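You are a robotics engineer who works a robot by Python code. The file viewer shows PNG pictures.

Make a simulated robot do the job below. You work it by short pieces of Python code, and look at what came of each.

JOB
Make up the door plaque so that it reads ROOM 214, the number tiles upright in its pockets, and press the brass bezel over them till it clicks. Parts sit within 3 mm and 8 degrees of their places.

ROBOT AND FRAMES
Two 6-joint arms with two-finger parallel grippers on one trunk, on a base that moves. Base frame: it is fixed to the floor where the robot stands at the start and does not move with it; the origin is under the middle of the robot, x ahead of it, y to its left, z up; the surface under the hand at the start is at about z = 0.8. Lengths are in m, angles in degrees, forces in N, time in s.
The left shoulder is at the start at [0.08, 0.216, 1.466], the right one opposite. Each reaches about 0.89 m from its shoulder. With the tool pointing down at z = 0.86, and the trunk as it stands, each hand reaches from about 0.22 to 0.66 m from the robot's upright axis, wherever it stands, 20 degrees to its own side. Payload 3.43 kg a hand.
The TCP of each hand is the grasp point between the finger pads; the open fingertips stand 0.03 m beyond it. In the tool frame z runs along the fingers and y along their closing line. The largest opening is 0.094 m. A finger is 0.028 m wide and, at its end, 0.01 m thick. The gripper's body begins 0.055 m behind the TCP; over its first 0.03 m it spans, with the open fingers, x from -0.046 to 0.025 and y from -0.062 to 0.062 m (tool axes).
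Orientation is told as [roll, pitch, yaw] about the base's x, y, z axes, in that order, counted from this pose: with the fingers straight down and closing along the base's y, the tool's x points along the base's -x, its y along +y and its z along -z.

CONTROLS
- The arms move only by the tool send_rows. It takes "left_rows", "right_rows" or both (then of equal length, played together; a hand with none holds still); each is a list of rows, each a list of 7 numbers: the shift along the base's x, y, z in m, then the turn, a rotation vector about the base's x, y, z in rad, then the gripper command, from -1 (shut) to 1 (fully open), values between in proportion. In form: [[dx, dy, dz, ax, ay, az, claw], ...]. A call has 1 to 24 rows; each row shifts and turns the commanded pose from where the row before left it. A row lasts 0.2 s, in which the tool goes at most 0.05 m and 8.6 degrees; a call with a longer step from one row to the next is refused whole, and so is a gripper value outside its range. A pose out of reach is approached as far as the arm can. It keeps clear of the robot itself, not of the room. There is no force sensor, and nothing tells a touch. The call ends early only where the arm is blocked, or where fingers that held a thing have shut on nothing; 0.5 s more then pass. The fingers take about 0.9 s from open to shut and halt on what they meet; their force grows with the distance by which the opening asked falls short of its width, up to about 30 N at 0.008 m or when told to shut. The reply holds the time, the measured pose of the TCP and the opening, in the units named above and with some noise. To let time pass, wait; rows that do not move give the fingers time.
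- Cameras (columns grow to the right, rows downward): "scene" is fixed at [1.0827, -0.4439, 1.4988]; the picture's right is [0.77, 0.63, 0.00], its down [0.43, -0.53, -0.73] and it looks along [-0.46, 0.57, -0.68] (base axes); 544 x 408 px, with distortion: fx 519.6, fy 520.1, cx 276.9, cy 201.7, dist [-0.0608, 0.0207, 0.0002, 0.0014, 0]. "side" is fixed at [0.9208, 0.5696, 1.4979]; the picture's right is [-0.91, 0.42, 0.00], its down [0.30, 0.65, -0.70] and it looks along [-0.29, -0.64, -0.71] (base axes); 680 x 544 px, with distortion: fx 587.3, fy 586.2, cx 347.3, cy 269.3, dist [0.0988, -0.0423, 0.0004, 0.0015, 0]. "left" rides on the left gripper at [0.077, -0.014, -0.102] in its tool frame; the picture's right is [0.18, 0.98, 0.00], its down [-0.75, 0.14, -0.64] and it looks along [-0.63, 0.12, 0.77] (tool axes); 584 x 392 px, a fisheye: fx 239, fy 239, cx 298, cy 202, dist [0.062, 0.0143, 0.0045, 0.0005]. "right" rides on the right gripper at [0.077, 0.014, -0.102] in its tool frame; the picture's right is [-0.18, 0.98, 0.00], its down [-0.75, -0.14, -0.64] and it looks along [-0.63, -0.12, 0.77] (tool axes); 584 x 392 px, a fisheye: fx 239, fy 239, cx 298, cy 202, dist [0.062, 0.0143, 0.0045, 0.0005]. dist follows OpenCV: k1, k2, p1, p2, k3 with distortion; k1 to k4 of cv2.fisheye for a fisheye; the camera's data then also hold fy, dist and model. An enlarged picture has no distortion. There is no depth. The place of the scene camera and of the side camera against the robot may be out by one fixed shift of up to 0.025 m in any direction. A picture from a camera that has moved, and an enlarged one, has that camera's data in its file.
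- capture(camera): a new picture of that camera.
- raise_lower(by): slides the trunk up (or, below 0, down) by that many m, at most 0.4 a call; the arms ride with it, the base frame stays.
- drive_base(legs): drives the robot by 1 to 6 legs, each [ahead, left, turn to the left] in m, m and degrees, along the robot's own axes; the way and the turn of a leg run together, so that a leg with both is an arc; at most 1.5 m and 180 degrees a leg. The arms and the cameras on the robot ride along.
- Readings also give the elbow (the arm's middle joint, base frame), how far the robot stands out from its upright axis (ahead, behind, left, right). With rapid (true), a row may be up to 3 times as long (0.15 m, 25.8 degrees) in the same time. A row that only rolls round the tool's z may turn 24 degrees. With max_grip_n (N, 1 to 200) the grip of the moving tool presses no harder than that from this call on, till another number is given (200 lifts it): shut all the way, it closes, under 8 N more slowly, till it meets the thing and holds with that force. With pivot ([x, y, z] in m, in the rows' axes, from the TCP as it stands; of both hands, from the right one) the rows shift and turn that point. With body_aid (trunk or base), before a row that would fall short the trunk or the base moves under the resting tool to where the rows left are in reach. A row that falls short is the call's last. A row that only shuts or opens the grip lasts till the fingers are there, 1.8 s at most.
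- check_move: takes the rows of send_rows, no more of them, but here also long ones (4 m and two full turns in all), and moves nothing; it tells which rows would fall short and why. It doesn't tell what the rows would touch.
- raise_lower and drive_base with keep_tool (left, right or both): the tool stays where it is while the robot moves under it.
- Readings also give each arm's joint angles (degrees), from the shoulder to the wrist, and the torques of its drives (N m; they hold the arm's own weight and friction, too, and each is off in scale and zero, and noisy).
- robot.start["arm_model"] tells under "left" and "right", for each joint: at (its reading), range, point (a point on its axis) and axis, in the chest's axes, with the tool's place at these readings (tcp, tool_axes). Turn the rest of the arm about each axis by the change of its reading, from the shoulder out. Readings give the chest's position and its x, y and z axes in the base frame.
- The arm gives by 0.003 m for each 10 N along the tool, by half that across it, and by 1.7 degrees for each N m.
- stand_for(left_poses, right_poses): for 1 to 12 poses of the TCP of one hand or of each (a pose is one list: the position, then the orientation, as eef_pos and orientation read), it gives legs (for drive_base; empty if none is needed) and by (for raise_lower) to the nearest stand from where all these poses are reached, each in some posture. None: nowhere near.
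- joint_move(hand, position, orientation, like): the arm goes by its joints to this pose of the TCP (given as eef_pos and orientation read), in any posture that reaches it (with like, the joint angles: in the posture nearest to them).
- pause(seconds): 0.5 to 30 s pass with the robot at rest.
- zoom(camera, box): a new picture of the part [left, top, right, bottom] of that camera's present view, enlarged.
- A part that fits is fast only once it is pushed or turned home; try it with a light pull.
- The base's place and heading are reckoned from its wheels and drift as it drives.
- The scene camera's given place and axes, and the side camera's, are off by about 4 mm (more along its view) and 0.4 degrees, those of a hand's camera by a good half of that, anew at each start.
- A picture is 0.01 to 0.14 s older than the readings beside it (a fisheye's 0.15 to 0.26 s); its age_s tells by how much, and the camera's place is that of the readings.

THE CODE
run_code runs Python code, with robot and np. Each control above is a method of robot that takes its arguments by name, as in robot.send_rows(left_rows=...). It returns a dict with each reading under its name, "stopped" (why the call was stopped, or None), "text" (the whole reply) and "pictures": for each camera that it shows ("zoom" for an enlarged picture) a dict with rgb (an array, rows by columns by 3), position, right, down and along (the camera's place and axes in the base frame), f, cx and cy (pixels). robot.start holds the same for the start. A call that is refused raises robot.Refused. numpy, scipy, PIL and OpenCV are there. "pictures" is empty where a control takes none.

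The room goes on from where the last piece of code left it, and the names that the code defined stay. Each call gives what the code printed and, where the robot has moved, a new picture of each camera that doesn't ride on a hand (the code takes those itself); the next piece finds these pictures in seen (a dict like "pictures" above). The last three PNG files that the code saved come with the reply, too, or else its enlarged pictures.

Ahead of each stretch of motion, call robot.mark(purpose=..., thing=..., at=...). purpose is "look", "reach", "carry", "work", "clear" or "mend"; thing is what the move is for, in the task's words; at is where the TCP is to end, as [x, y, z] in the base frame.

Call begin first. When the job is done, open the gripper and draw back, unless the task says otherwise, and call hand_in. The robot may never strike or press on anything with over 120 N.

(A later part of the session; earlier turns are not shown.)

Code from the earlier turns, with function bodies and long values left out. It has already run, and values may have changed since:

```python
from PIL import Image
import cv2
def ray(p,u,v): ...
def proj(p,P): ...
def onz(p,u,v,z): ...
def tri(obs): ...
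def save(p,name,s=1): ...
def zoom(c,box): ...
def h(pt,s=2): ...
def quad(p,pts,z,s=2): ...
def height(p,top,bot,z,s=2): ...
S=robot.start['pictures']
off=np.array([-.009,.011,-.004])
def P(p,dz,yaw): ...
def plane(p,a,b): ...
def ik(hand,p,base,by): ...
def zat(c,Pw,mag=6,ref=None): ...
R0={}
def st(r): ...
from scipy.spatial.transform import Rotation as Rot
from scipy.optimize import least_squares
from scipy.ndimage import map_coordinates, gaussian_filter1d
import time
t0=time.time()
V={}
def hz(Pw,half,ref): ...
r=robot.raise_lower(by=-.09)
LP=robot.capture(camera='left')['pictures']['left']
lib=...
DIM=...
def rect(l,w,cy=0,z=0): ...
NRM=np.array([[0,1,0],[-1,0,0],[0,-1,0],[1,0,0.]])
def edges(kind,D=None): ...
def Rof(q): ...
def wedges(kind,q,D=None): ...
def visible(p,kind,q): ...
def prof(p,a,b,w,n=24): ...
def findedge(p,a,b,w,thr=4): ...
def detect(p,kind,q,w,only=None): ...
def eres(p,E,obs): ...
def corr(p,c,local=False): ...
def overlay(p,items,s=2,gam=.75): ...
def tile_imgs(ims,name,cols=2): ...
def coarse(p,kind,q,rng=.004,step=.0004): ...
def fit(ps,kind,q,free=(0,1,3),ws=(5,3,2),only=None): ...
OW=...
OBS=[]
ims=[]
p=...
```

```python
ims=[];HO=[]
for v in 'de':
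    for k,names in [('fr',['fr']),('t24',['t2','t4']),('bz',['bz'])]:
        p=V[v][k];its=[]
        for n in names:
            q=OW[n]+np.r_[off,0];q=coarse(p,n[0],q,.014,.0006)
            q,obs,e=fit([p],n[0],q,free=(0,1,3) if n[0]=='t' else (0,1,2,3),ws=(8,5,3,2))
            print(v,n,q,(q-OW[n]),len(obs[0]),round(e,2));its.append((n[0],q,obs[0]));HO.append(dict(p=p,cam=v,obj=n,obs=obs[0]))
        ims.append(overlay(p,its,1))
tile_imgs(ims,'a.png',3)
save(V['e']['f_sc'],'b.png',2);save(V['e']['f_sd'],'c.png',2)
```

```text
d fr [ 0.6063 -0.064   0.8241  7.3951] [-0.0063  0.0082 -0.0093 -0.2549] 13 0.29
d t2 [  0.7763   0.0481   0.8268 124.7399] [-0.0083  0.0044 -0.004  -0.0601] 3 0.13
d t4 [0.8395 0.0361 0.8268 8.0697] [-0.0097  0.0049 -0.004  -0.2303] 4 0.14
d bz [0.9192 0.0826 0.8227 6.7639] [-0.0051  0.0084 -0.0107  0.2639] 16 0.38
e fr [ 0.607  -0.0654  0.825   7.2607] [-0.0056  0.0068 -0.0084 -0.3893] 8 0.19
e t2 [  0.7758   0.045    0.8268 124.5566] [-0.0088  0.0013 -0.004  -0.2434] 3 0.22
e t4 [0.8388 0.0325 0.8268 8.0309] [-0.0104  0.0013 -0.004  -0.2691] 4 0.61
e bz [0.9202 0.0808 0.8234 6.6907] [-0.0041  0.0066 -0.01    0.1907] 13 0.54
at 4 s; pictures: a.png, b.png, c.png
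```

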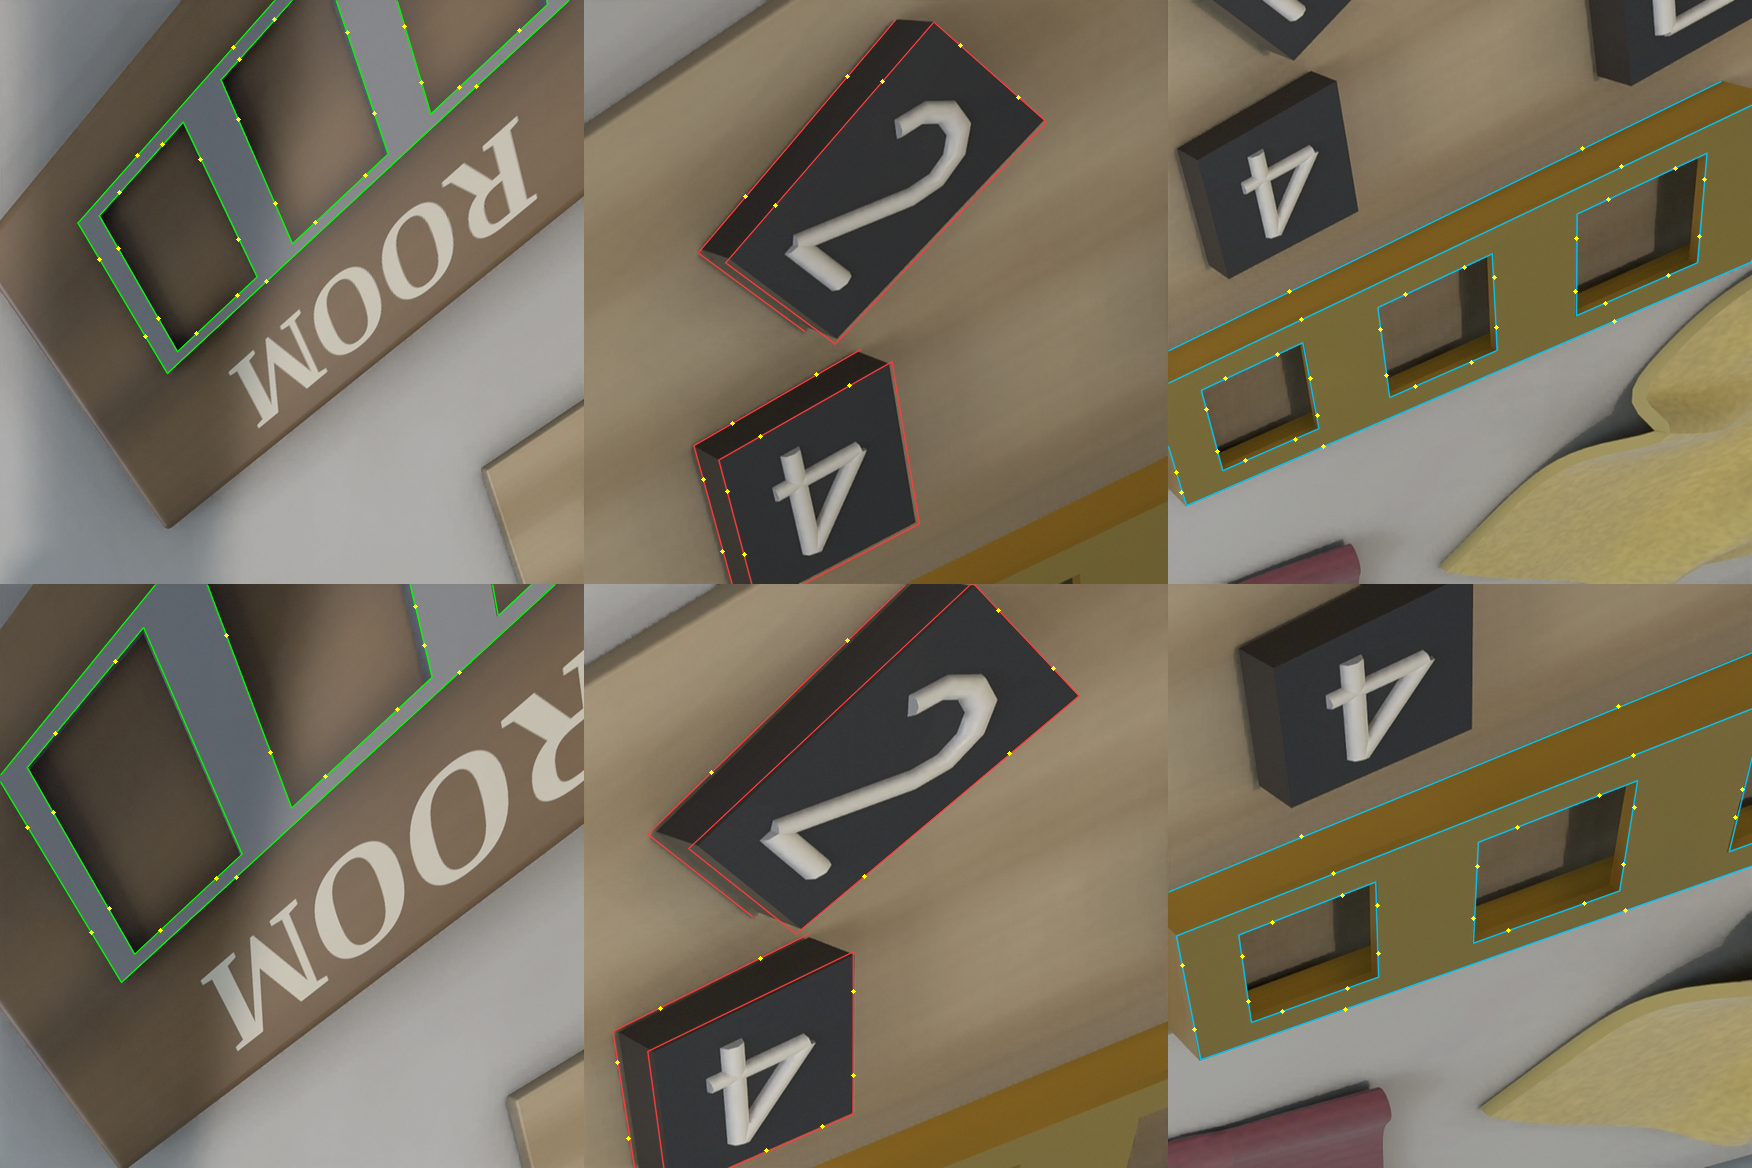

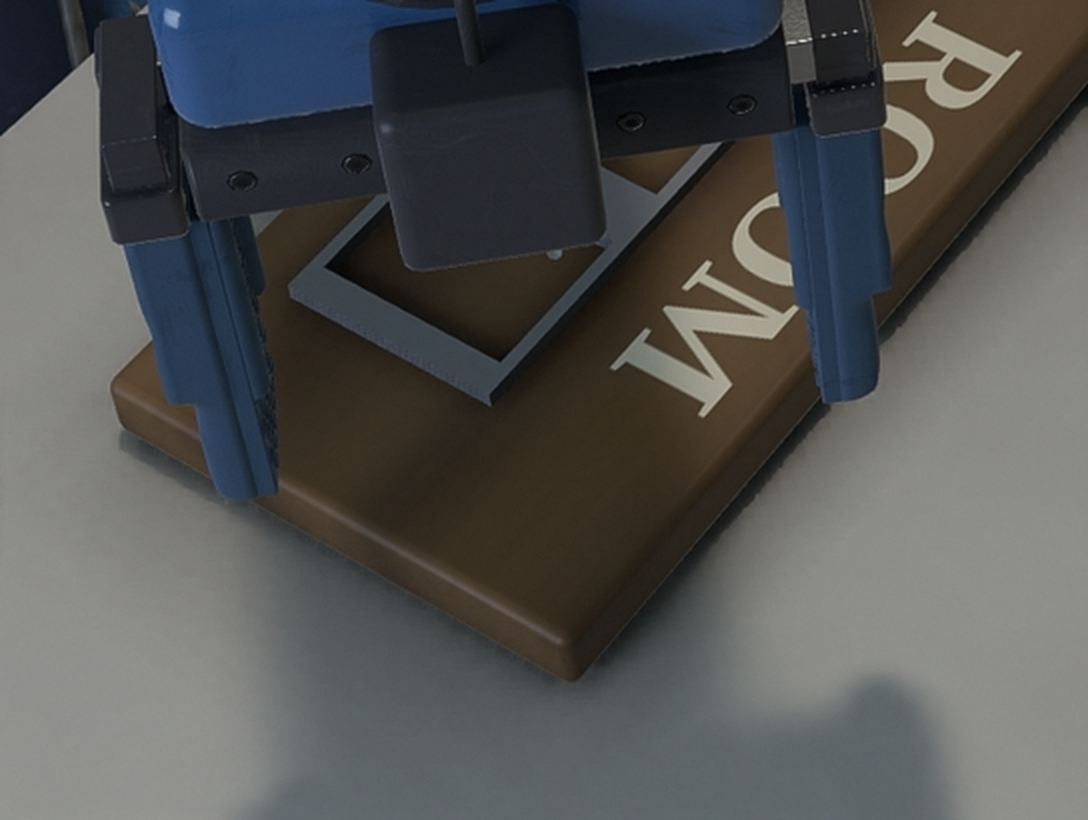

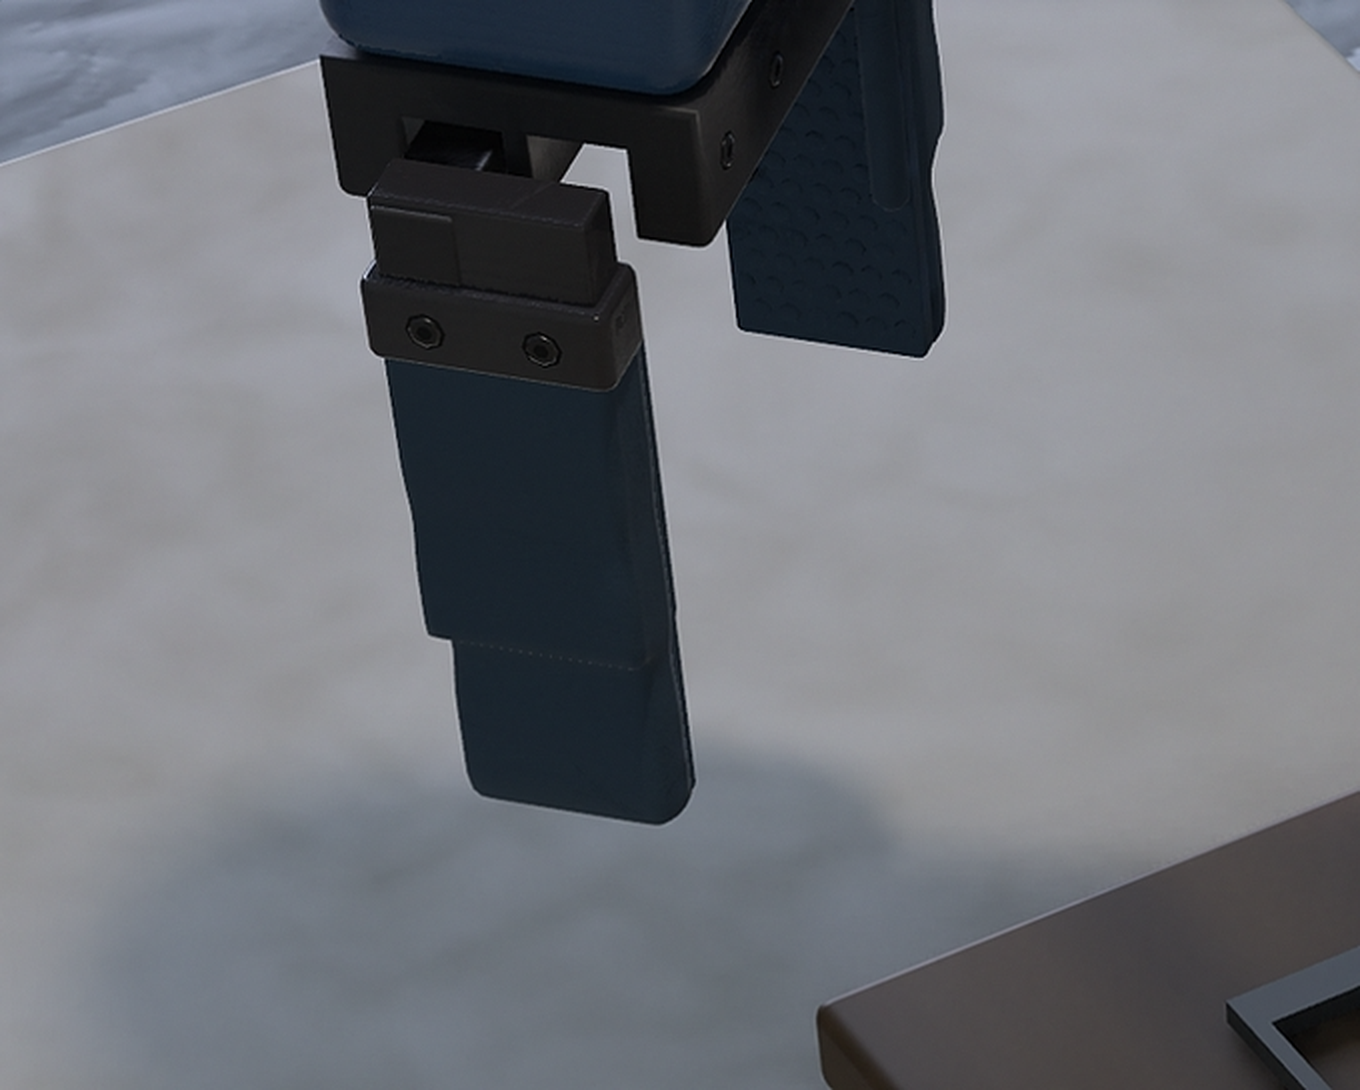

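```python
T0=np.diag([-1.,1,-1])
def toolR(o): return Rot.from_euler('xyz',o,degrees=True).as_matrix()@T0
def camA(p):
    U,_,Vt=np.linalg.svd(np.array([p['right'],p['down'],p['along']]).T);return U@Vt
MS=[]
def addM(tcp,o,p):
    R=toolR(o);MS.append((R.T@(p['position']-tcp),R.T@camA(p)));print('mount',MS[-1][0],Rot.from_matrix(MS[-1][1]).as_rotvec(degrees=True))
addM(robot.start['left_eef_pos'],robot.start['left_orientation'],S['left'])
for v in 'de': addM(*V[v]['tcp'],V[v]['fr']);print(V[v]['fr']['position'])
M0t=np.mean([m[0] for m in MS],0);M0R=Rot.from_matrix([m[1] for m in MS]).mean().as_matrix()
def toolpose(p):
    R=camA(p)@M0R.T;return p['position']-R@M0t,R
def ori(R): return Rot.from_matrix(R@T0).as_euler('xyz',degrees=True)
PT=[('d','scene',V['d']['f_sc'],(-1,-1),h((246,502))),('d','scene',V['d']['f_sc'],(-1,1),h((844,411))),
    ('e','scene',V['e']['f_sc'],(-1,-1),h((278,495))),('e','scene',V['e']['f_sc'],(-1,1),h((823,404))),
    ('d','side',V['d']['f_sd'],(-1,-1),h((743,341))),('d','side',V['d']['f_sd'],(1,-1),h((945,368))),
    ('e','side',V['e']['f_sd'],(-1,-1),h((737,330))),('e','side',V['e']['f_sd'],(1,-1),h((926,358))),
    ('d','d',V['fing'],(1,-1),h((173,368))),('d','d',V['fing'],(-1,-1),h((180,587))),('d','d',V['fing'],(1,1),h((1030,511))),('d','d',V['fing'],(-1,1),h((946,698)))]
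VP={v:V[v]['fr'] for v in 'de'}
off=np.array([-.005,.007,-.009])
X={'scene':np.r_[off,0,0,0],'side':np.r_[off,0,0,0],'mount':np.zeros(6),'fing':np.array([.0125,.047,.03]),'dim':np.array(list(DIM.values()))}
for n in OW: X[n]=OW[n]+np.r_[off,0]
for v in VP: X['v'+v]=np.zeros(6)
def cam(p,c,X_=None):
    X_=X_ or X
    if c in('scene','side'): return corr(p,X_[c])
    return corr(corr(p,X_.get('v'+c,np.zeros(6))),X_['mount'],True)
def bundle(OB,vs=.0004,vr=.04):
    keys=list(X);sz=[len(X[k]) for k in keys]
    sc=np.concatenate([np.full(len(X[k]),1e-3) if k in('dim','fing') else np.array([1e-3]*3+[1]*3)[:len(X[k])] for k in keys])
    x0=np.concatenate([X[k] for k in keys])
    def un(x): return dict(zip(keys,np.split(x0+x*sc,np.cumsum(sz)[:-1])))
    def f(x,rep=False):
        Y=un(x);D=dict(zip(DIM,Y['dim']));out=[];EE={}
        for o in OB:
            if o['obj'] not in EE: EE[o['obj']]=wedges(o['obj'][0],Y[o['obj']],D)
            e=eres(cam(o['p'],o['cam'],Y),EE[o['obj']],o['obs']);out.append(e/(.3 if o['cam'] in('scene','side') else .5))
            if rep and len(e): print(o['cam'],o['obj'],len(e)//2,'%.2f'%np.sqrt(np.mean(e**2)),end='; ')
        for v,c,p,sg,uv in PT:
            t,R=toolpose(corr(VP[v],Y['v'+v]));e=proj(cam(p,c,Y),t+R@(Y['fing']*[sg[0],sg[1],1]))[0]-uv;out.append(e/1.)
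            if rep: print(e.round(1),end=' ')
        for c in('scene','side'): out.append(Y[c]/[.02,.02,.02,.5,.5,.7])
        out.append(Y['mount']/([.003]*3+[.3]*3));out.append((Y['fing']-[.0125,.047,.03])/[.002,.0004,.0004])
        for v in VP: out.append(Y['v'+v]/([vs]*3+[vr]*3))
        out.append(np.array([Y['t2'][2]-Y['t4'][2],Y['t1'][2]-Y['t4'][2],(Y['bz'][2]-D['bh'])-(Y['t4'][2]-D['th'])])/.0001)
        return np.concatenate(out)
    s=least_squares(f,np.zeros(len(x0)),loss='soft_l1',f_scale=2,max_nfev=25);f(s.x,True);print()
    sd=dict(zip(keys,np.split(np.sqrt(np.diag(np.linalg.pinv(s.jac.T@s.jac))),np.cumsum(sz)[:-1])))
    X.update(un(s.x));DIM.update(zip(DIM,X['dim']))
    for k in keys: print(k,X[k] if k!='dim' else {a:round(float(b)*1000,2) for a,b in DIM.items()},sd[k].round(2))
bundle(OBS+[o for o in HO if o['obj'] in('fr','bz')])
for o in HO: o['obs']=detect(cam(o['p'],o['cam']),o['obj'][0],X[o['obj']],3)
bundle(OBS+HO)
```

```text
mount [ 0.0777 -0.0161 -0.1012] [-33.1453 -27.6118  75.9343]
mount [ 0.0776 -0.0153 -0.1012] [-33.2361 -27.5852  75.9595]
[ 0.6329 -0.1266  1.1226]
mount [ 0.0765 -0.0155 -0.1027] [-33.1952 -27.6105  76.0046]
[ 0.6343 -0.1288  1.0341]
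scene fr 18 0.06; side fr 18 0.07; scene t2 6 0.29; side t2 6 0.07; scene t1 6 0.10; side t1 5 0.19; scene t4 6 0.09; side t4 6 0.07; scene bz 18 0.18; side bz 18 0.28; d fr 13 0.37; d bz 16 0.21; e fr 8 0.14; e bz 13 0.16; [-0.9  0.3] [-1.7  1.4] [ 0.8 -0.6] [0.5 0.7] [-0.3 -1.4] [-1.3 -0.9] [-0.2 -0.6] [-1.2 -0.3] [ 0.8 -1.3] [ 0.4 -1.6] [ 0.6 -0.6] [ 0.3 -0.4] 
scene [-0.0077  0.0071 -0.011   0.0093 -0.1154 -0.2341] [2.06 1.73 2.83 0.03 0.05 0.12]
side [-0.0069  0.0044 -0.0122  0.0629 -0.2589 -0.079 ] [2.13 3.88 2.82 0.04 0.05 0.13]
mount [ 0.0011 -0.0013  0.0037 -0.0202  0.2865  0.2663] [0.24 0.35 0.82 0.06 0.09 0.1 ]
fing [0.0136 0.0472 0.0299] [0.13 0.25 0.4 ]
dim {'tl': 45.6, 'tw': 35.72, 'th': 10.77, 'pl': 46.55, 'pw': 36.69, 'pitch': 51.51, 'fl': 52.76, 'fw': 154.63, 'fh': 3.94, 'bl': 59.43, 'bw': 161.37, 'bh': 14.62, 'wl': 40.35, 'ww': 30.62} [0.24 0.19 0.07 0.24 0.19 0.27 0.28 0.8  0.09 0.31 0.83 0.11 0.21 0.16]
fr [ 0.6095 -0.0634  0.8229  7.3777] [0.63 0.74 0.84 0.13]
t2 [  0.7807   0.0515   0.8209 124.6647] [0.73 1.23 0.85 0.16]
t4 [0.845  0.0387 0.8208 7.9738] [0.94 1.19 0.85 0.16]
t1 [  0.8983   0.2359   0.8209 179.5399] [1.4  2.16 0.86 0.16]
bz [0.9199 0.0816 0.8239 6.378 ] [1.3  1.44 0.85 0.13]
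vd [ 0.0001 -0.0008  0.     -0.0213 -0.0115 -0.0531] [0.3  0.48 0.36 0.04 0.03 0.04]
ve [-0.0001  0.0008 -0.      0.0372 -0.0001  0.0538] [0.3  0.48 0.36 0.04 0.03 0.04]
scene fr 18 0.08; side fr 18 0.10; scene t2 6 0.31; side t2 6 0.08; scene t1 6 0.11; side t1 5 0.19; scene t4 6 0.17; side t4 6 0.10; scene bz 18 0.17; side bz 18 0.29; d fr 13 0.34; d t2 5 0.22; d t4 6 0.25; d bz 16 0.19; e fr 9 0.67; e t2 5 0.14; e t4 6 0.84; e bz 13 0.16; [-0.9  0.7] [-1.9  1.6] [ 1.  -0.6] [0.5 0.6] [-0.2 -1.5] [-1.2 -1. ] [ 0.  -0.6] [-1.  -0.2] [ 0.8 -1. ] [ 0.5 -1.4] [ 0.6 -0.6] [ 0.4 -0.3] 
scene [-0.0077  0.0071 -0.0108 -0.0114 -0.1206 -0.2508] [2.03 1.71 2.8  0.03 0.04 0.12]
side [-0.0062  0.0042 -0.0122  0.0696 -0.2292 -0.1056] [2.08 3.83 2.79 0.04 0.05 0.12]
mount [ 0.0011 -0.0013  0.0037 -0.0123  0.2721  0.288 ] [0.24 0.33 0.81 0.05 0.09 0.09]
fing [0.0136 0.0472 0.0299] [0.12 0.25 0.4 ]
dim {'tl': 45.59, 'tw': 35.71, 'th': 10.8, 'pl': 46.56, 'pw': 36.63, 'pitch': 51.51, 'fl': 52.77, 'fw': 154.59, 'fh': 3.95, 'bl': 59.44, 'bw': 161.34, 'bh': 14.61, 'wl': 40.35, 'ww': 30.62} [0.23 0.18 0.07 0.24 0.19 0.26 0.28 0.79 0.09 0.31 0.82 0.11 0.21 0.16]
fr [ 0.6095 -0.0634  0.8229  7.3533] [0.62 0.75 0.83 0.12]
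t2 [  0.7808   0.0515   0.8209 124.6521] [0.72 1.22 0.84 0.14]
t4 [0.8451 0.0387 0.8209 7.9418] [0.93 1.19 0.85 0.15]
t1 [  0.8984   0.2358   0.8208 179.5217] [1.38 2.14 0.86 0.15]
bz [0.92   0.0815 0.8239 6.3538] [1.29 1.43 0.84 0.12]
vd [ 0.0001 -0.0009  0.     -0.0139 -0.0061 -0.049 ] [0.3  0.51 0.36 0.03 0.03 0.04]
ve [-0.0001  0.0008 -0.      0.0281 -0.0054  0.05  ] [0.3  0.51 0.36 0.04 0.03 0.04]
at 4 s; pictures: none, as the robot has not moved
```

```python
cmd=np.array([.7030,-.1648,.9314,-39.4]);claw=1.
def cl(g): return 2*g/.094-1
def sm(s): s=np.clip(s,0,1);return s*s*(3-2*s)
def trap(n,a=.22):
    t=(np.arange(n)+.5)/n;v=np.minimum(1,np.minimum(t,1-t)/a);return np.cumsum(v)/v.sum()
def mkrows(W,cs):
    d=np.diff(np.vstack([cmd,W]),axis=0)
    return [[float(a[0]),float(a[1]),float(a[2]),0.,0.,float(np.radians(a[3])),float(c)] for a,c in zip(d,cs)]
LOG=[]
def play(W,cs=None,**kw):
    global cmd,claw,last
    W=np.atleast_2d(W);cs=np.broadcast_to(claw if cs is None else cs,len(W))
    last=robot.send_rows(left_rows=mkrows(W,cs),**kw);cmd=W[-1].copy();claw=float(cs[-1]);st(last)
    print('cmd',cmd,'read-cmd mm',((np.array(last['left_eef_pos'])-cmd[:3])*1000).round(1));LOG.append((cmd.copy(),last));return last
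def line(goal,n): return cmd+trap(n)[:,None]*(np.array(goal)-cmd)
g=np.r_[X['t2'][:2],X['t2'][2]+.03+.014,X['t2'][3]-90]
n=11;W=line(g,n);s=trap(n);W[:,2]=cmd[2]+(g[2]-cmd[2])*sm(((np.arange(n)+1)/n-.2)/.8)
print(np.abs(np.diff(np.vstack([cmd,W]),axis=0)).max(0))
robot.mark(purpose='reach',thing='number tile 2',at=[float(g[0]),float(g[1]),.845])
r=play(W,1+(cl(.062)-1)*s);print(r['text']);print(r['pictures'].keys())
LP=robot.capture(camera='left')['pictures']['left'];save(LP,'a.png',2)
```

```text
[0.009  0.025  0.0113 8.5581]
{'t': 6.7, 'stopped': None, 'left_eef_pos': [0.7818, 0.0504, 0.8658], 'left_orientation': [-0.2, 0.0, 34.5], 'left_finger_gap': 0.0617, 'left_joint angles': [33.7, 15.0, 0.0, 88.0, 0.0, -102.9, 40.3], 'left_joint torques': [0.45, 11.58, 0.48, 9.35, -0.06, 0.16, 0.01], 'chest position': [0.137, -0.0207, 1.3766]}
cmd [ 0.7808  0.0515  0.8649 34.6521] read-cmd mm [ 1.  -1.1  0.9]
t: 6.7
left_eef_pos: [0.7818, 0.0504, 0.8658]
left_orientation: [-0.2, 0.0, 34.5]
left_finger_gap: 0.0617
left_joint angles: [33.7, 15.0, 0.0, 88.0, 0.0, -102.9, 40.3]
left_joint torques: [0.45, 11.58, 0.48, 9.35, -0.06, 0.16, 0.01]
left_elbow: [0.4665, 0.0836, 1.0329]
right_eef_pos: [0.4469, -0.6036, 0.97]
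right_orientation: [0.0, 0.1, -39.5]
right_finger_gap: 0.094
right_joint angles: [4.1, 32.0, 0.0, 80.5, 0.0, -112.5, -4.1]
right_joint torques: [-0.44, 15.93, -0.4, 6.85, -0.04, 0.08, -0.01]
right_elbow: [0.225, -0.3932, 1.0849]
left joints allow a turn about the tool's z of: [210.0, -130.0]
trunk travel left (down, up): [-0.707, 0.133]
robot x, y, heading: [0.1364, -0.0214, -39.3]
stands out: [0.656, 0.375, 0.517, 0.378]
chest position: [0.137, -0.0207, 1.3766]
chest axes: [[0.7722, -0.6354, -0.0002], [0.6354, 0.7722, 0.0001], [0.0001, -0.0002, 1.0]]
dict_keys([])
at 7 s; pictures: scene, side, a.png
```

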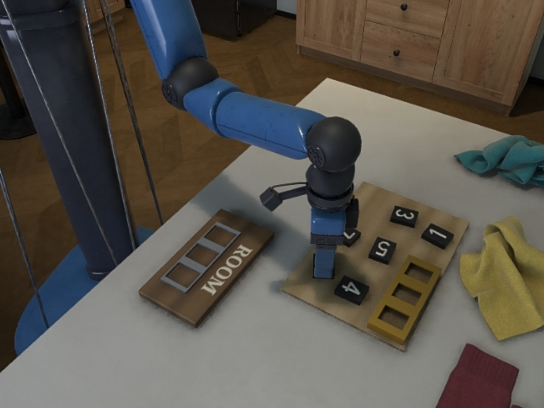

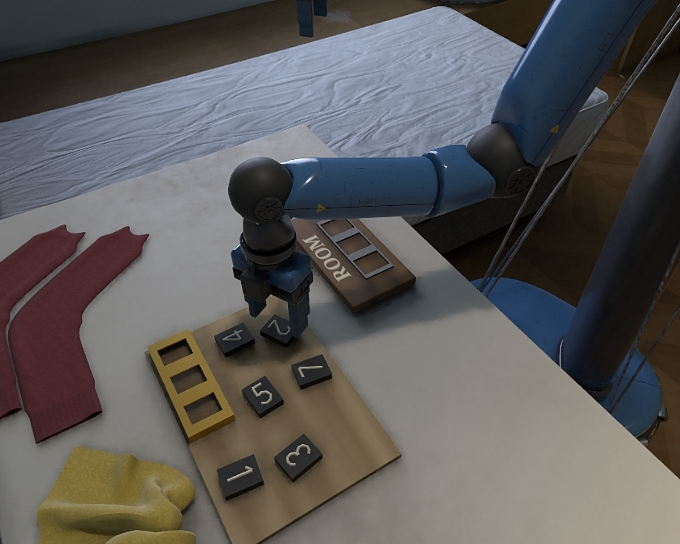

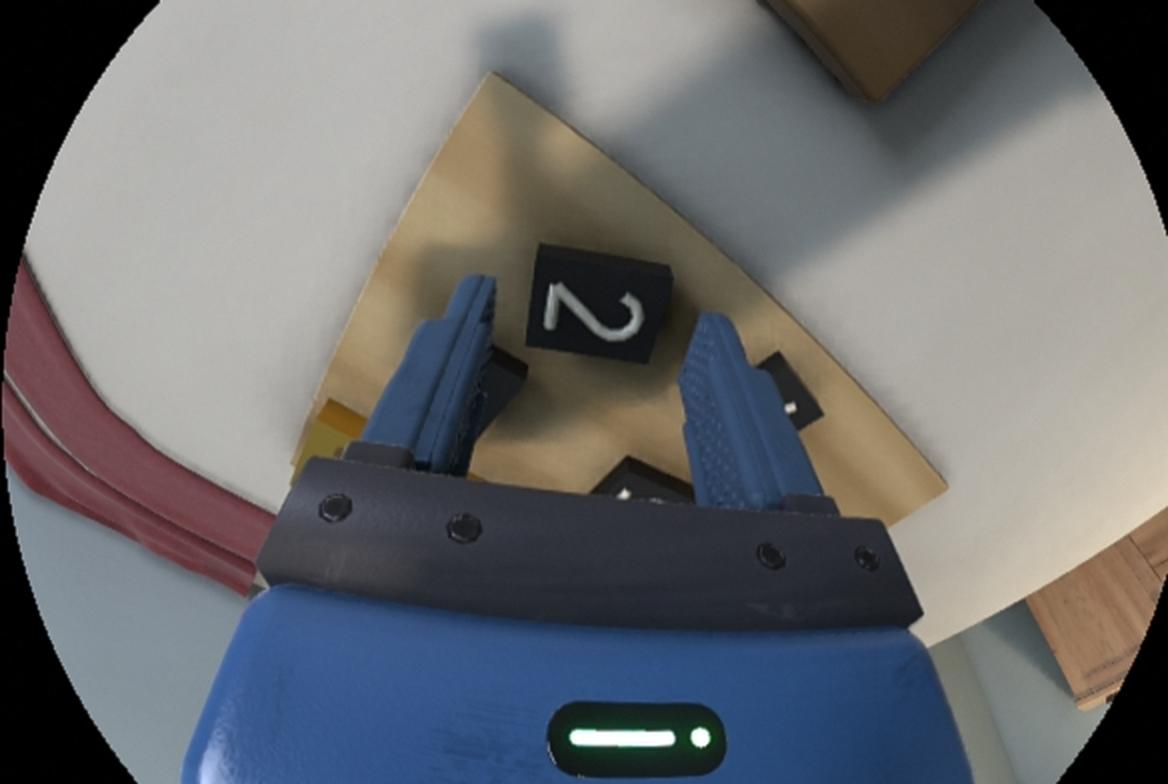

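```python
BOX=[240,100,360,220]
p=zoom('left',BOX);addM(last['left_eef_pos'],last['left_orientation'],p);print(toolpose(p)[0],ori(toolpose(p)[1]))
pc=cam(p,'new');q=coarse(pc,'t',X['t2'],.003,.0003);q,obs,e=fit([pc],'t',q,free=(0,1,2,3),ws=(8,5,3,2));print(q,e,len(obs[0]))
V['h2']=dict(t=p,fr=zoom('left',[400,0,470,20]),sd=zat('side',X['t2'][:3]+[0,0,.01]-off),sc=zat('scene',X['t2'][:3]+[0,0,.01]-off))
def drawf(im,pc,t,R,gap,s):
    for sy in(-1,1):
        P4=[t+R@np.array([sx*X['fing'][0],sy*gap/2,z]) for sx,z in[(-1,.02),(-1,X['fing'][2]),(1,X['fing'][2]),(1,.02)]]
        cv2.polylines(im,[(((proj(pc,P4)+.5)*s-.5)*16).round().astype(np.int32)],False,(255,0,255),1,cv2.LINE_AA,4)
    return im
t,R=toolpose(p)
save(drawf(overlay(pc,[('t',q,obs[0])]),pc,t,R,.0617,2),'a.png')
ims=[drawf(overlay(cam(V['h2'][k],c),[('t',X['t2'])]),cam(V['h2'][k],c),t,R,.0617,2) for k,c in[('sd','side'),('sc','scene')]]
save(ims[0],'b.png');tile_imgs([ims[1],overlay(cam(V['h2']['fr'],'new'),[('f',X['fr'])],1)],'c.png')
```

```text
mount [ 0.0794 -0.0143 -0.1007] [-33.3464 -27.4991  75.8773]
[0.7791 0.0506 0.8648] [-0.067  -0.0314 34.6287]
[  0.7803   0.0529   0.8189 124.6043] 0.09089331404256647 5
at 7 s; pictures: a.png, b.png
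```

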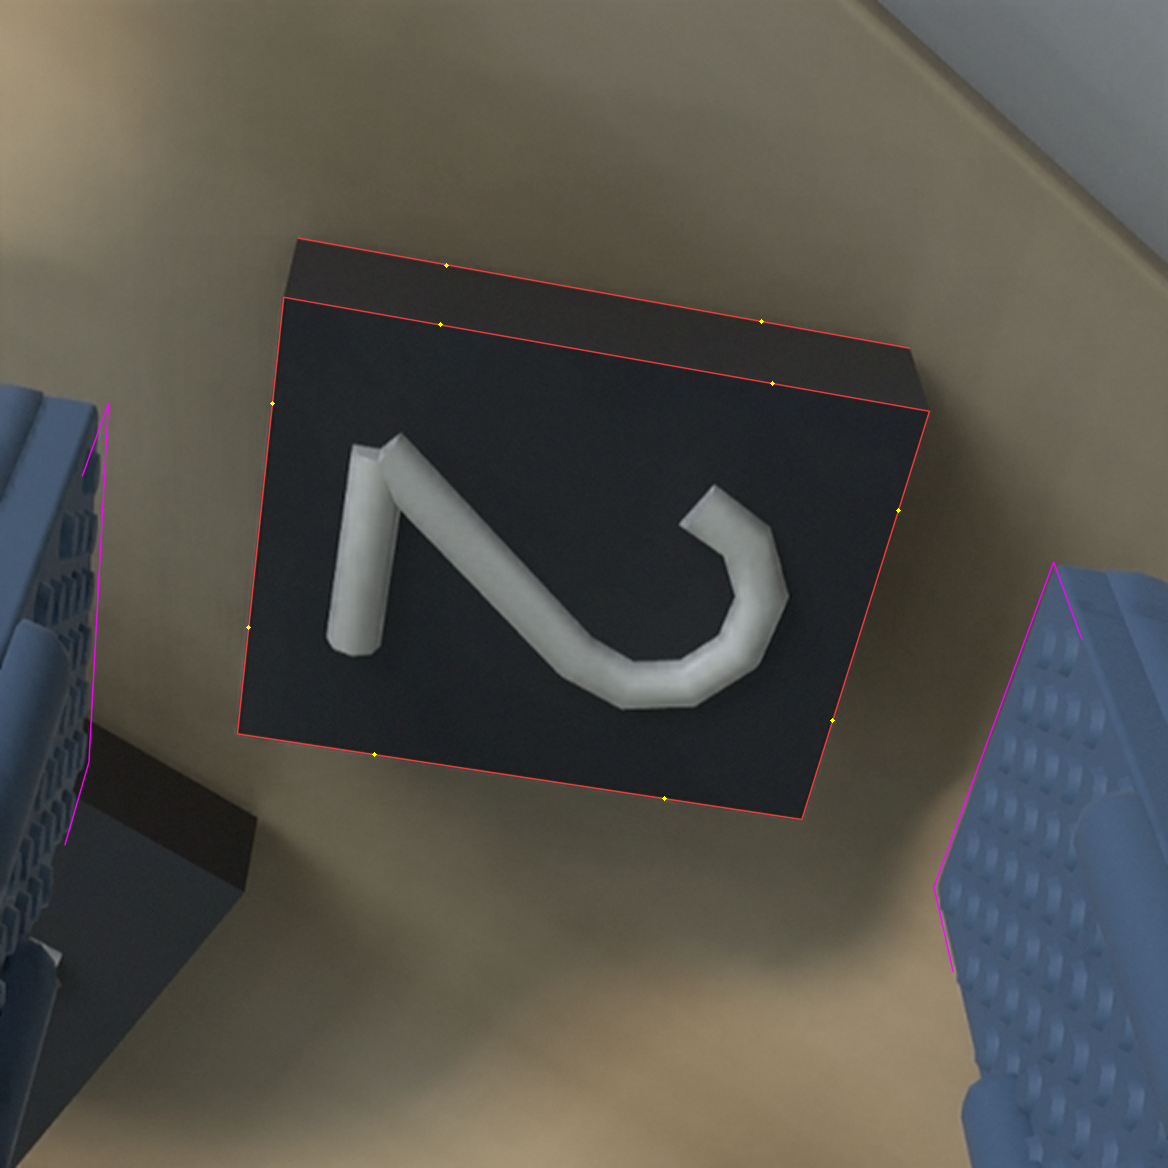

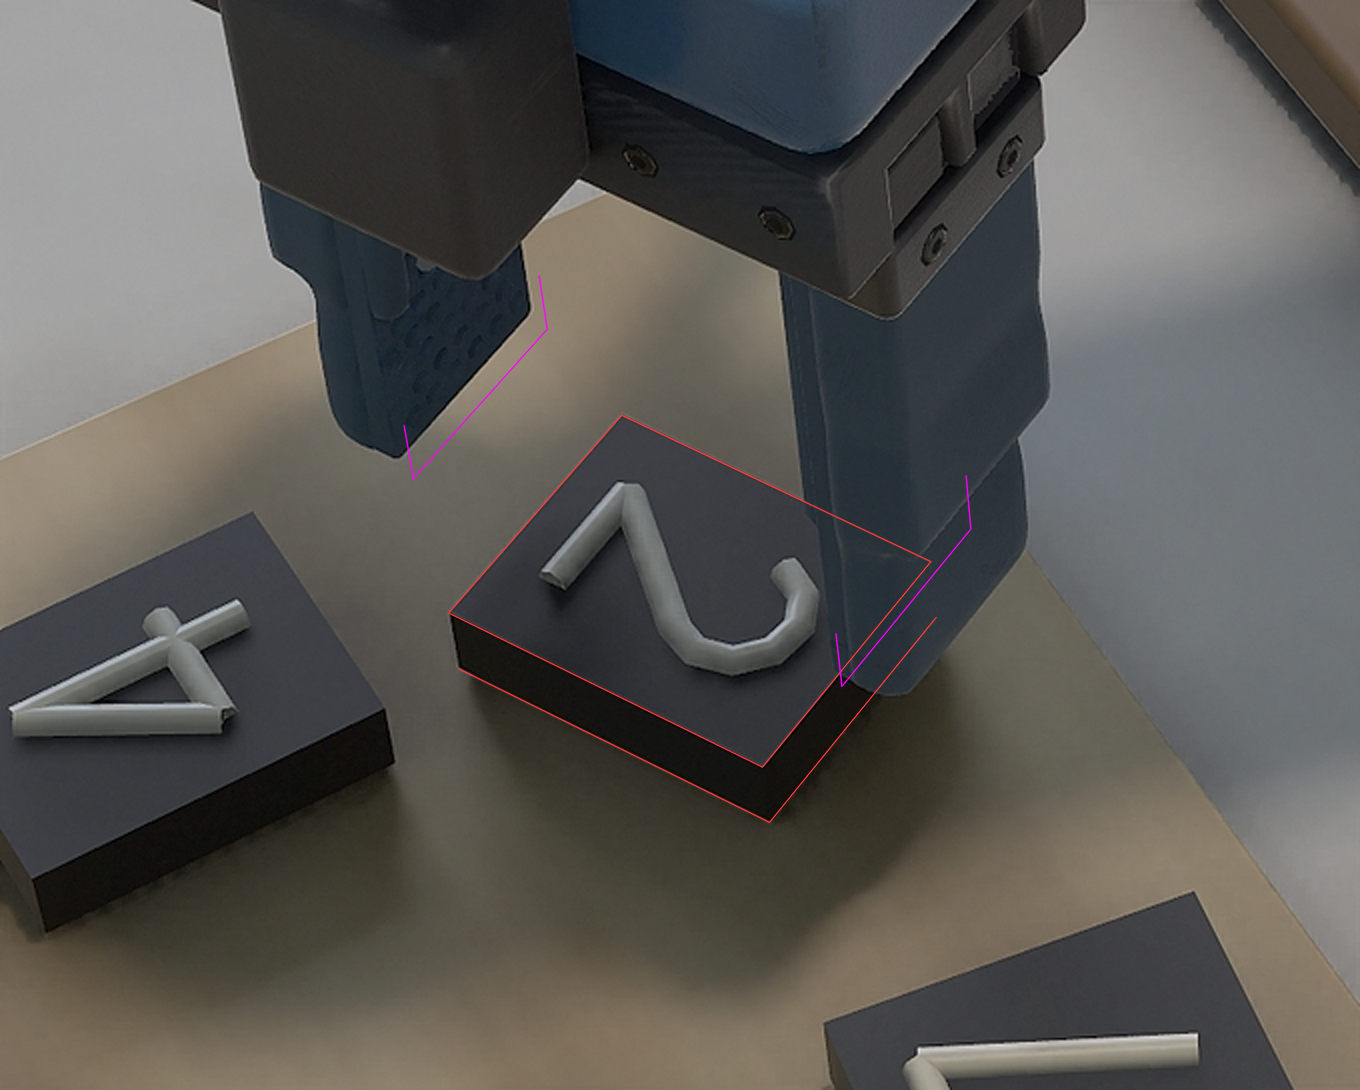

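```python
RD={'d':V['d']['tcp'],'e':V['e']['tcp'],'h2':(last['left_eef_pos'],last['left_orientation'])};GAP={'d':.0939,'e':.0939,'h2':.0617}
VP['h2']=p;X['vh2']=np.r_[X['t2'][:3]-q[:3],0,0,0]
HO.append(dict(p=p,cam='h2',obj='t2',obs=obs[0]))
PT+=[('h2','side',V['h2']['sd'],(-1,-1),h((397,460))),('h2','side',V['h2']['sd'],(1,-1),h((530,312))),
     ('h2','h2',p,(1,-1),h((98,403))),('h2','h2',p,(1,1),h((1057,564))),('h2','h2',p,(-1,1),h((937,886)))]
pf=cam(V['h2']['fr'],'h2');qf=coarse(pf,'f',X['fr'],.002,.0002);qf,of,e=fit([pf],'f',qf);print(qf,e,len(of[0]))
HO.append(dict(p=V['h2']['fr'],cam='h2',obj='fr',obs=of[0]))
def bundle(OB,vs=.001,vr=.06):
    keys=list(X);sz=[len(X[k]) for k in keys]
    sc=np.concatenate([np.full(len(X[k]),1e-3) if k in('dim','fing') else np.array([1e-3]*3+[1]*3)[:len(X[k])] for k in keys])
    x0=np.concatenate([X[k] for k in keys])
    def un(x): return dict(zip(keys,np.split(x0+x*sc,np.cumsum(sz)[:-1])))
    def f(x,rep=False):
        Y=un(x);D=dict(zip(DIM,Y['dim']));out=[];EE={}
        for o in OB:
            if o['obj'] not in EE: EE[o['obj']]=wedges(o['obj'][0],Y[o['obj']],D)
            e=eres(cam(o['p'],o['cam'],Y),EE[o['obj']],o['obs']);out.append(e/(.2 if o['cam'] in('scene','side') else .3))
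            if rep and len(e): print(o['cam'],o['obj'],len(e)//2,'%.2f'%np.sqrt(np.mean(e**2)),end='; ')
        TP={v:toolpose(corr(VP[v],Y['v'+v])) for v in VP}
        for v,c,p,sg,uv in PT:
            t,R=TP[v];e=proj(cam(p,c,Y),t+R@((Y['fing']+[0,GAP[v]/2-.047,0])*[sg[0],sg[1],1]))[0]-uv;out.append(e/1.)
            if rep: print(e.round(1),end=' ')
        for c in('scene','side'): out.append(Y[c]/[.02,.02,.02,.5,.5,.7])
        out.append(Y['mount']/([.003]*3+[.3]*3));out.append((Y['fing']-[.0135,.0473,.03])/[.001,.0006,.0004])
        for v in VP:
            out.append(Y['v'+v]/([vs]*3+[vr]*3));out.append((TP[v][0]-RD[v][0])/.0007);out.append((ori(TP[v][1])-RD[v][1])/.07)
        out.append(np.array([Y['t2'][2]-Y['t4'][2],Y['t1'][2]-Y['t4'][2],(Y['bz'][2]-D['bh'])-(Y['t4'][2]-D['th'])])/.0001)
        return np.concatenate(out)
    s=least_squares(f,np.zeros(len(x0)),loss='soft_l1',f_scale=2,max_nfev=25);f(s.x,True);print()
    sd=dict(zip(keys,np.split(np.sqrt(np.diag(np.linalg.pinv(s.jac.T@s.jac))),np.cumsum(sz)[:-1])))
    X.update(un(s.x));DIM.update(zip(DIM,X['dim']))
    for k in keys: print(k,X[k] if k!='dim' else {a:round(float(b)*1000,2) for a,b in DIM.items()},sd[k].round(2))
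bundle(OBS+HO)
t,R=toolpose(corr(p,X['vh2']));print('tool',t,ori(R),'tile-tool',X['t2'][:3]-t)
save(overlay(cam(V['h2']['fr'],'h2'),[('f',X['fr'],of[0])],1),'a.png')
```

```text
[ 0.6075 -0.0654  0.8229  7.3533] 0.0 0
scene fr 18 0.07; side fr 18 0.09; scene t2 6 0.30; side t2 6 0.07; scene t1 6 0.10; side t1 5 0.20; scene t4 6 0.19; side t4 6 0.08; scene bz 18 0.17; side bz 18 0.30; d fr 13 0.34; d t2 5 0.16; d t4 6 0.19; d bz 16 0.13; e fr 9 0.69; e t2 5 0.09; e t4 6 0.88; e bz 13 0.11; h2 t2 5 0.10; [-1.5  1.7] [-2.   2.2] [ 0.5 -0.1] [0.5 0.8] [-0.5 -1.8] [-2.1 -1.4] [-0.  -0.9] [-1.5 -0.6] [-0.  -0.6] [-0.2 -1.7] [ 0.1 -0.4] [ 0.2 -0.7] [ 1.3 -0.1] [ 1.4 -0.3] [ 0.3 -0. ] [-0.  -0.4] [0.5 0. ] 
scene [-0.005   0.0046 -0.0065 -0.0299 -0.1045 -0.3198] [1.16 1.18 1.64 0.02 0.03 0.09]
side [-0.0034  0.0097 -0.0082  0.0689 -0.1994 -0.1822] [1.38 1.81 1.64 0.02 0.03 0.09]
mount [ 0.0013 -0.0011  0.0024  0.0185  0.2295  0.3211] [0.17 0.29 0.5  0.04 0.06 0.07]
fing [0.0136 0.0477 0.03  ] [0.08 0.12 0.4 ]
dim {'tl': 45.97, 'tw': 36.0, 'th': 10.86, 'pl': 46.94, 'pw': 36.94, 'pitch': 51.92, 'fl': 53.21, 'fw': 155.83, 'fh': 3.98, 'bl': 59.92, 'bw': 162.58, 'bh': 14.8, 'wl': 40.68, 'ww': 30.86} [0.12 0.1  0.04 0.13 0.1  0.14 0.15 0.41 0.06 0.16 0.43 0.07 0.11 0.08]
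fr [ 0.6087 -0.0625  0.8217  7.2804] [0.49 0.42 0.6  0.09]
t2 [  0.7815   0.053    0.8197 124.5686] [0.52 0.52 0.6  0.1 ]
t4 [0.8463 0.0401 0.8197 7.8715] [0.59 0.52 0.6  0.1 ]
t1 [  0.9004   0.2387   0.8196 179.4592] [0.86 0.95 0.61 0.11]
bz [0.9219 0.0832 0.8226 6.2801] [0.76 0.64 0.61 0.09]
vd [ 0.0001 -0.0012  0.0002 -0.0006  0.0123 -0.0605] [0.39 0.44 0.41 0.04 0.03 0.03]
ve [-0.0003  0.0007 -0.0006  0.0085 -0.0128  0.0392] [0.39 0.43 0.36 0.04 0.03 0.03]
vh2 [ 0.0013  0.0003  0.0008 -0.0445 -0.0204 -0.0321] [0.51 0.52 0.41 0.05 0.05 0.05]
tool [0.7804 0.0508 0.8656] [-0.1152 -0.023  34.5966] tile-tool [ 0.0011  0.0023 -0.0459]
at 7 s; pictures: a.png
```

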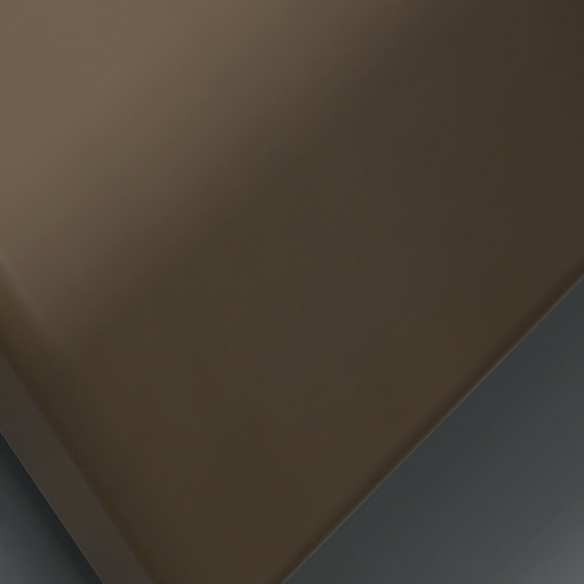

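```python
def rel(p,kind,q0,free=(0,1,2,3),only=None,rng=.003,ws=(8,5,3,2)):
    """pose of a part against the TCP (base axes); q0 relative in position"""
    pc=cam(p,'new');t,R=toolpose(p);q=np.array(q0,float);q[:3]+=t
    if rng: q=coarse(pc,kind,q,rng,.0002)
    q,obs,e=fit([pc],kind,q,free=free,ws=ws,only=None if only is None else [only])
    d=q.copy();d[:3]-=t;print(kind,'rel mm',(d[:3]*1000).round(2),'ang',d[3:].round(2),'edges',[o[0] for o in obs[0]],'rms %.2f'%e,'tool',t,ori(R).round(2))
    return d,(kind,q,obs[0]),pc
g=cmd+[.0011,.0023,-.0222,0]
robot.mark(purpose='reach',thing='number tile 2',at=g[:3].tolist())
W=np.vstack([line(g,3),g]);play(W,[claw]*3+[-1],max_grip_n=15)
p=zoom('left',BOX)
d,it,pc=rel(p,'t',[0,0,-.0237,124.6,0,0],rng=.001);save(overlay(pc,[it]),'a.png')
save(zat('side',X['t2'][:3]-off),'b.png',2)
```

```text
{'t': 9.1, 'stopped': None, 'left_eef_pos': [0.7811, 0.0528, 0.8423], 'left_orientation': [0.0, 0.2, 34.5], 'left_finger_gap': 0.0452, 'left_joint angles': [34.1, 14.8, 0.0, 84.1, 0.0, -99.0, 39.9], 'left_joint torques': [0.16, 11.27, 1.15, 10.24, -0.18, 0.02, -0.02], 'chest position': [0.1371, -0.0205, 1.3766]}
cmd [ 0.7819  0.0538  0.8427 34.6521] read-cmd mm [-0.8 -1.  -0.4]
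t rel mm [ -0.16  -0.41 -22.85] ang [124.51   0.     0.  ] edges [0, 1, 2, 3, 4] rms 0.22 tool [0.7798 0.0549 0.8422] [ 0.07  0.1  34.57]
at 9 s; pictures: scene, side, a.png, b.png
```

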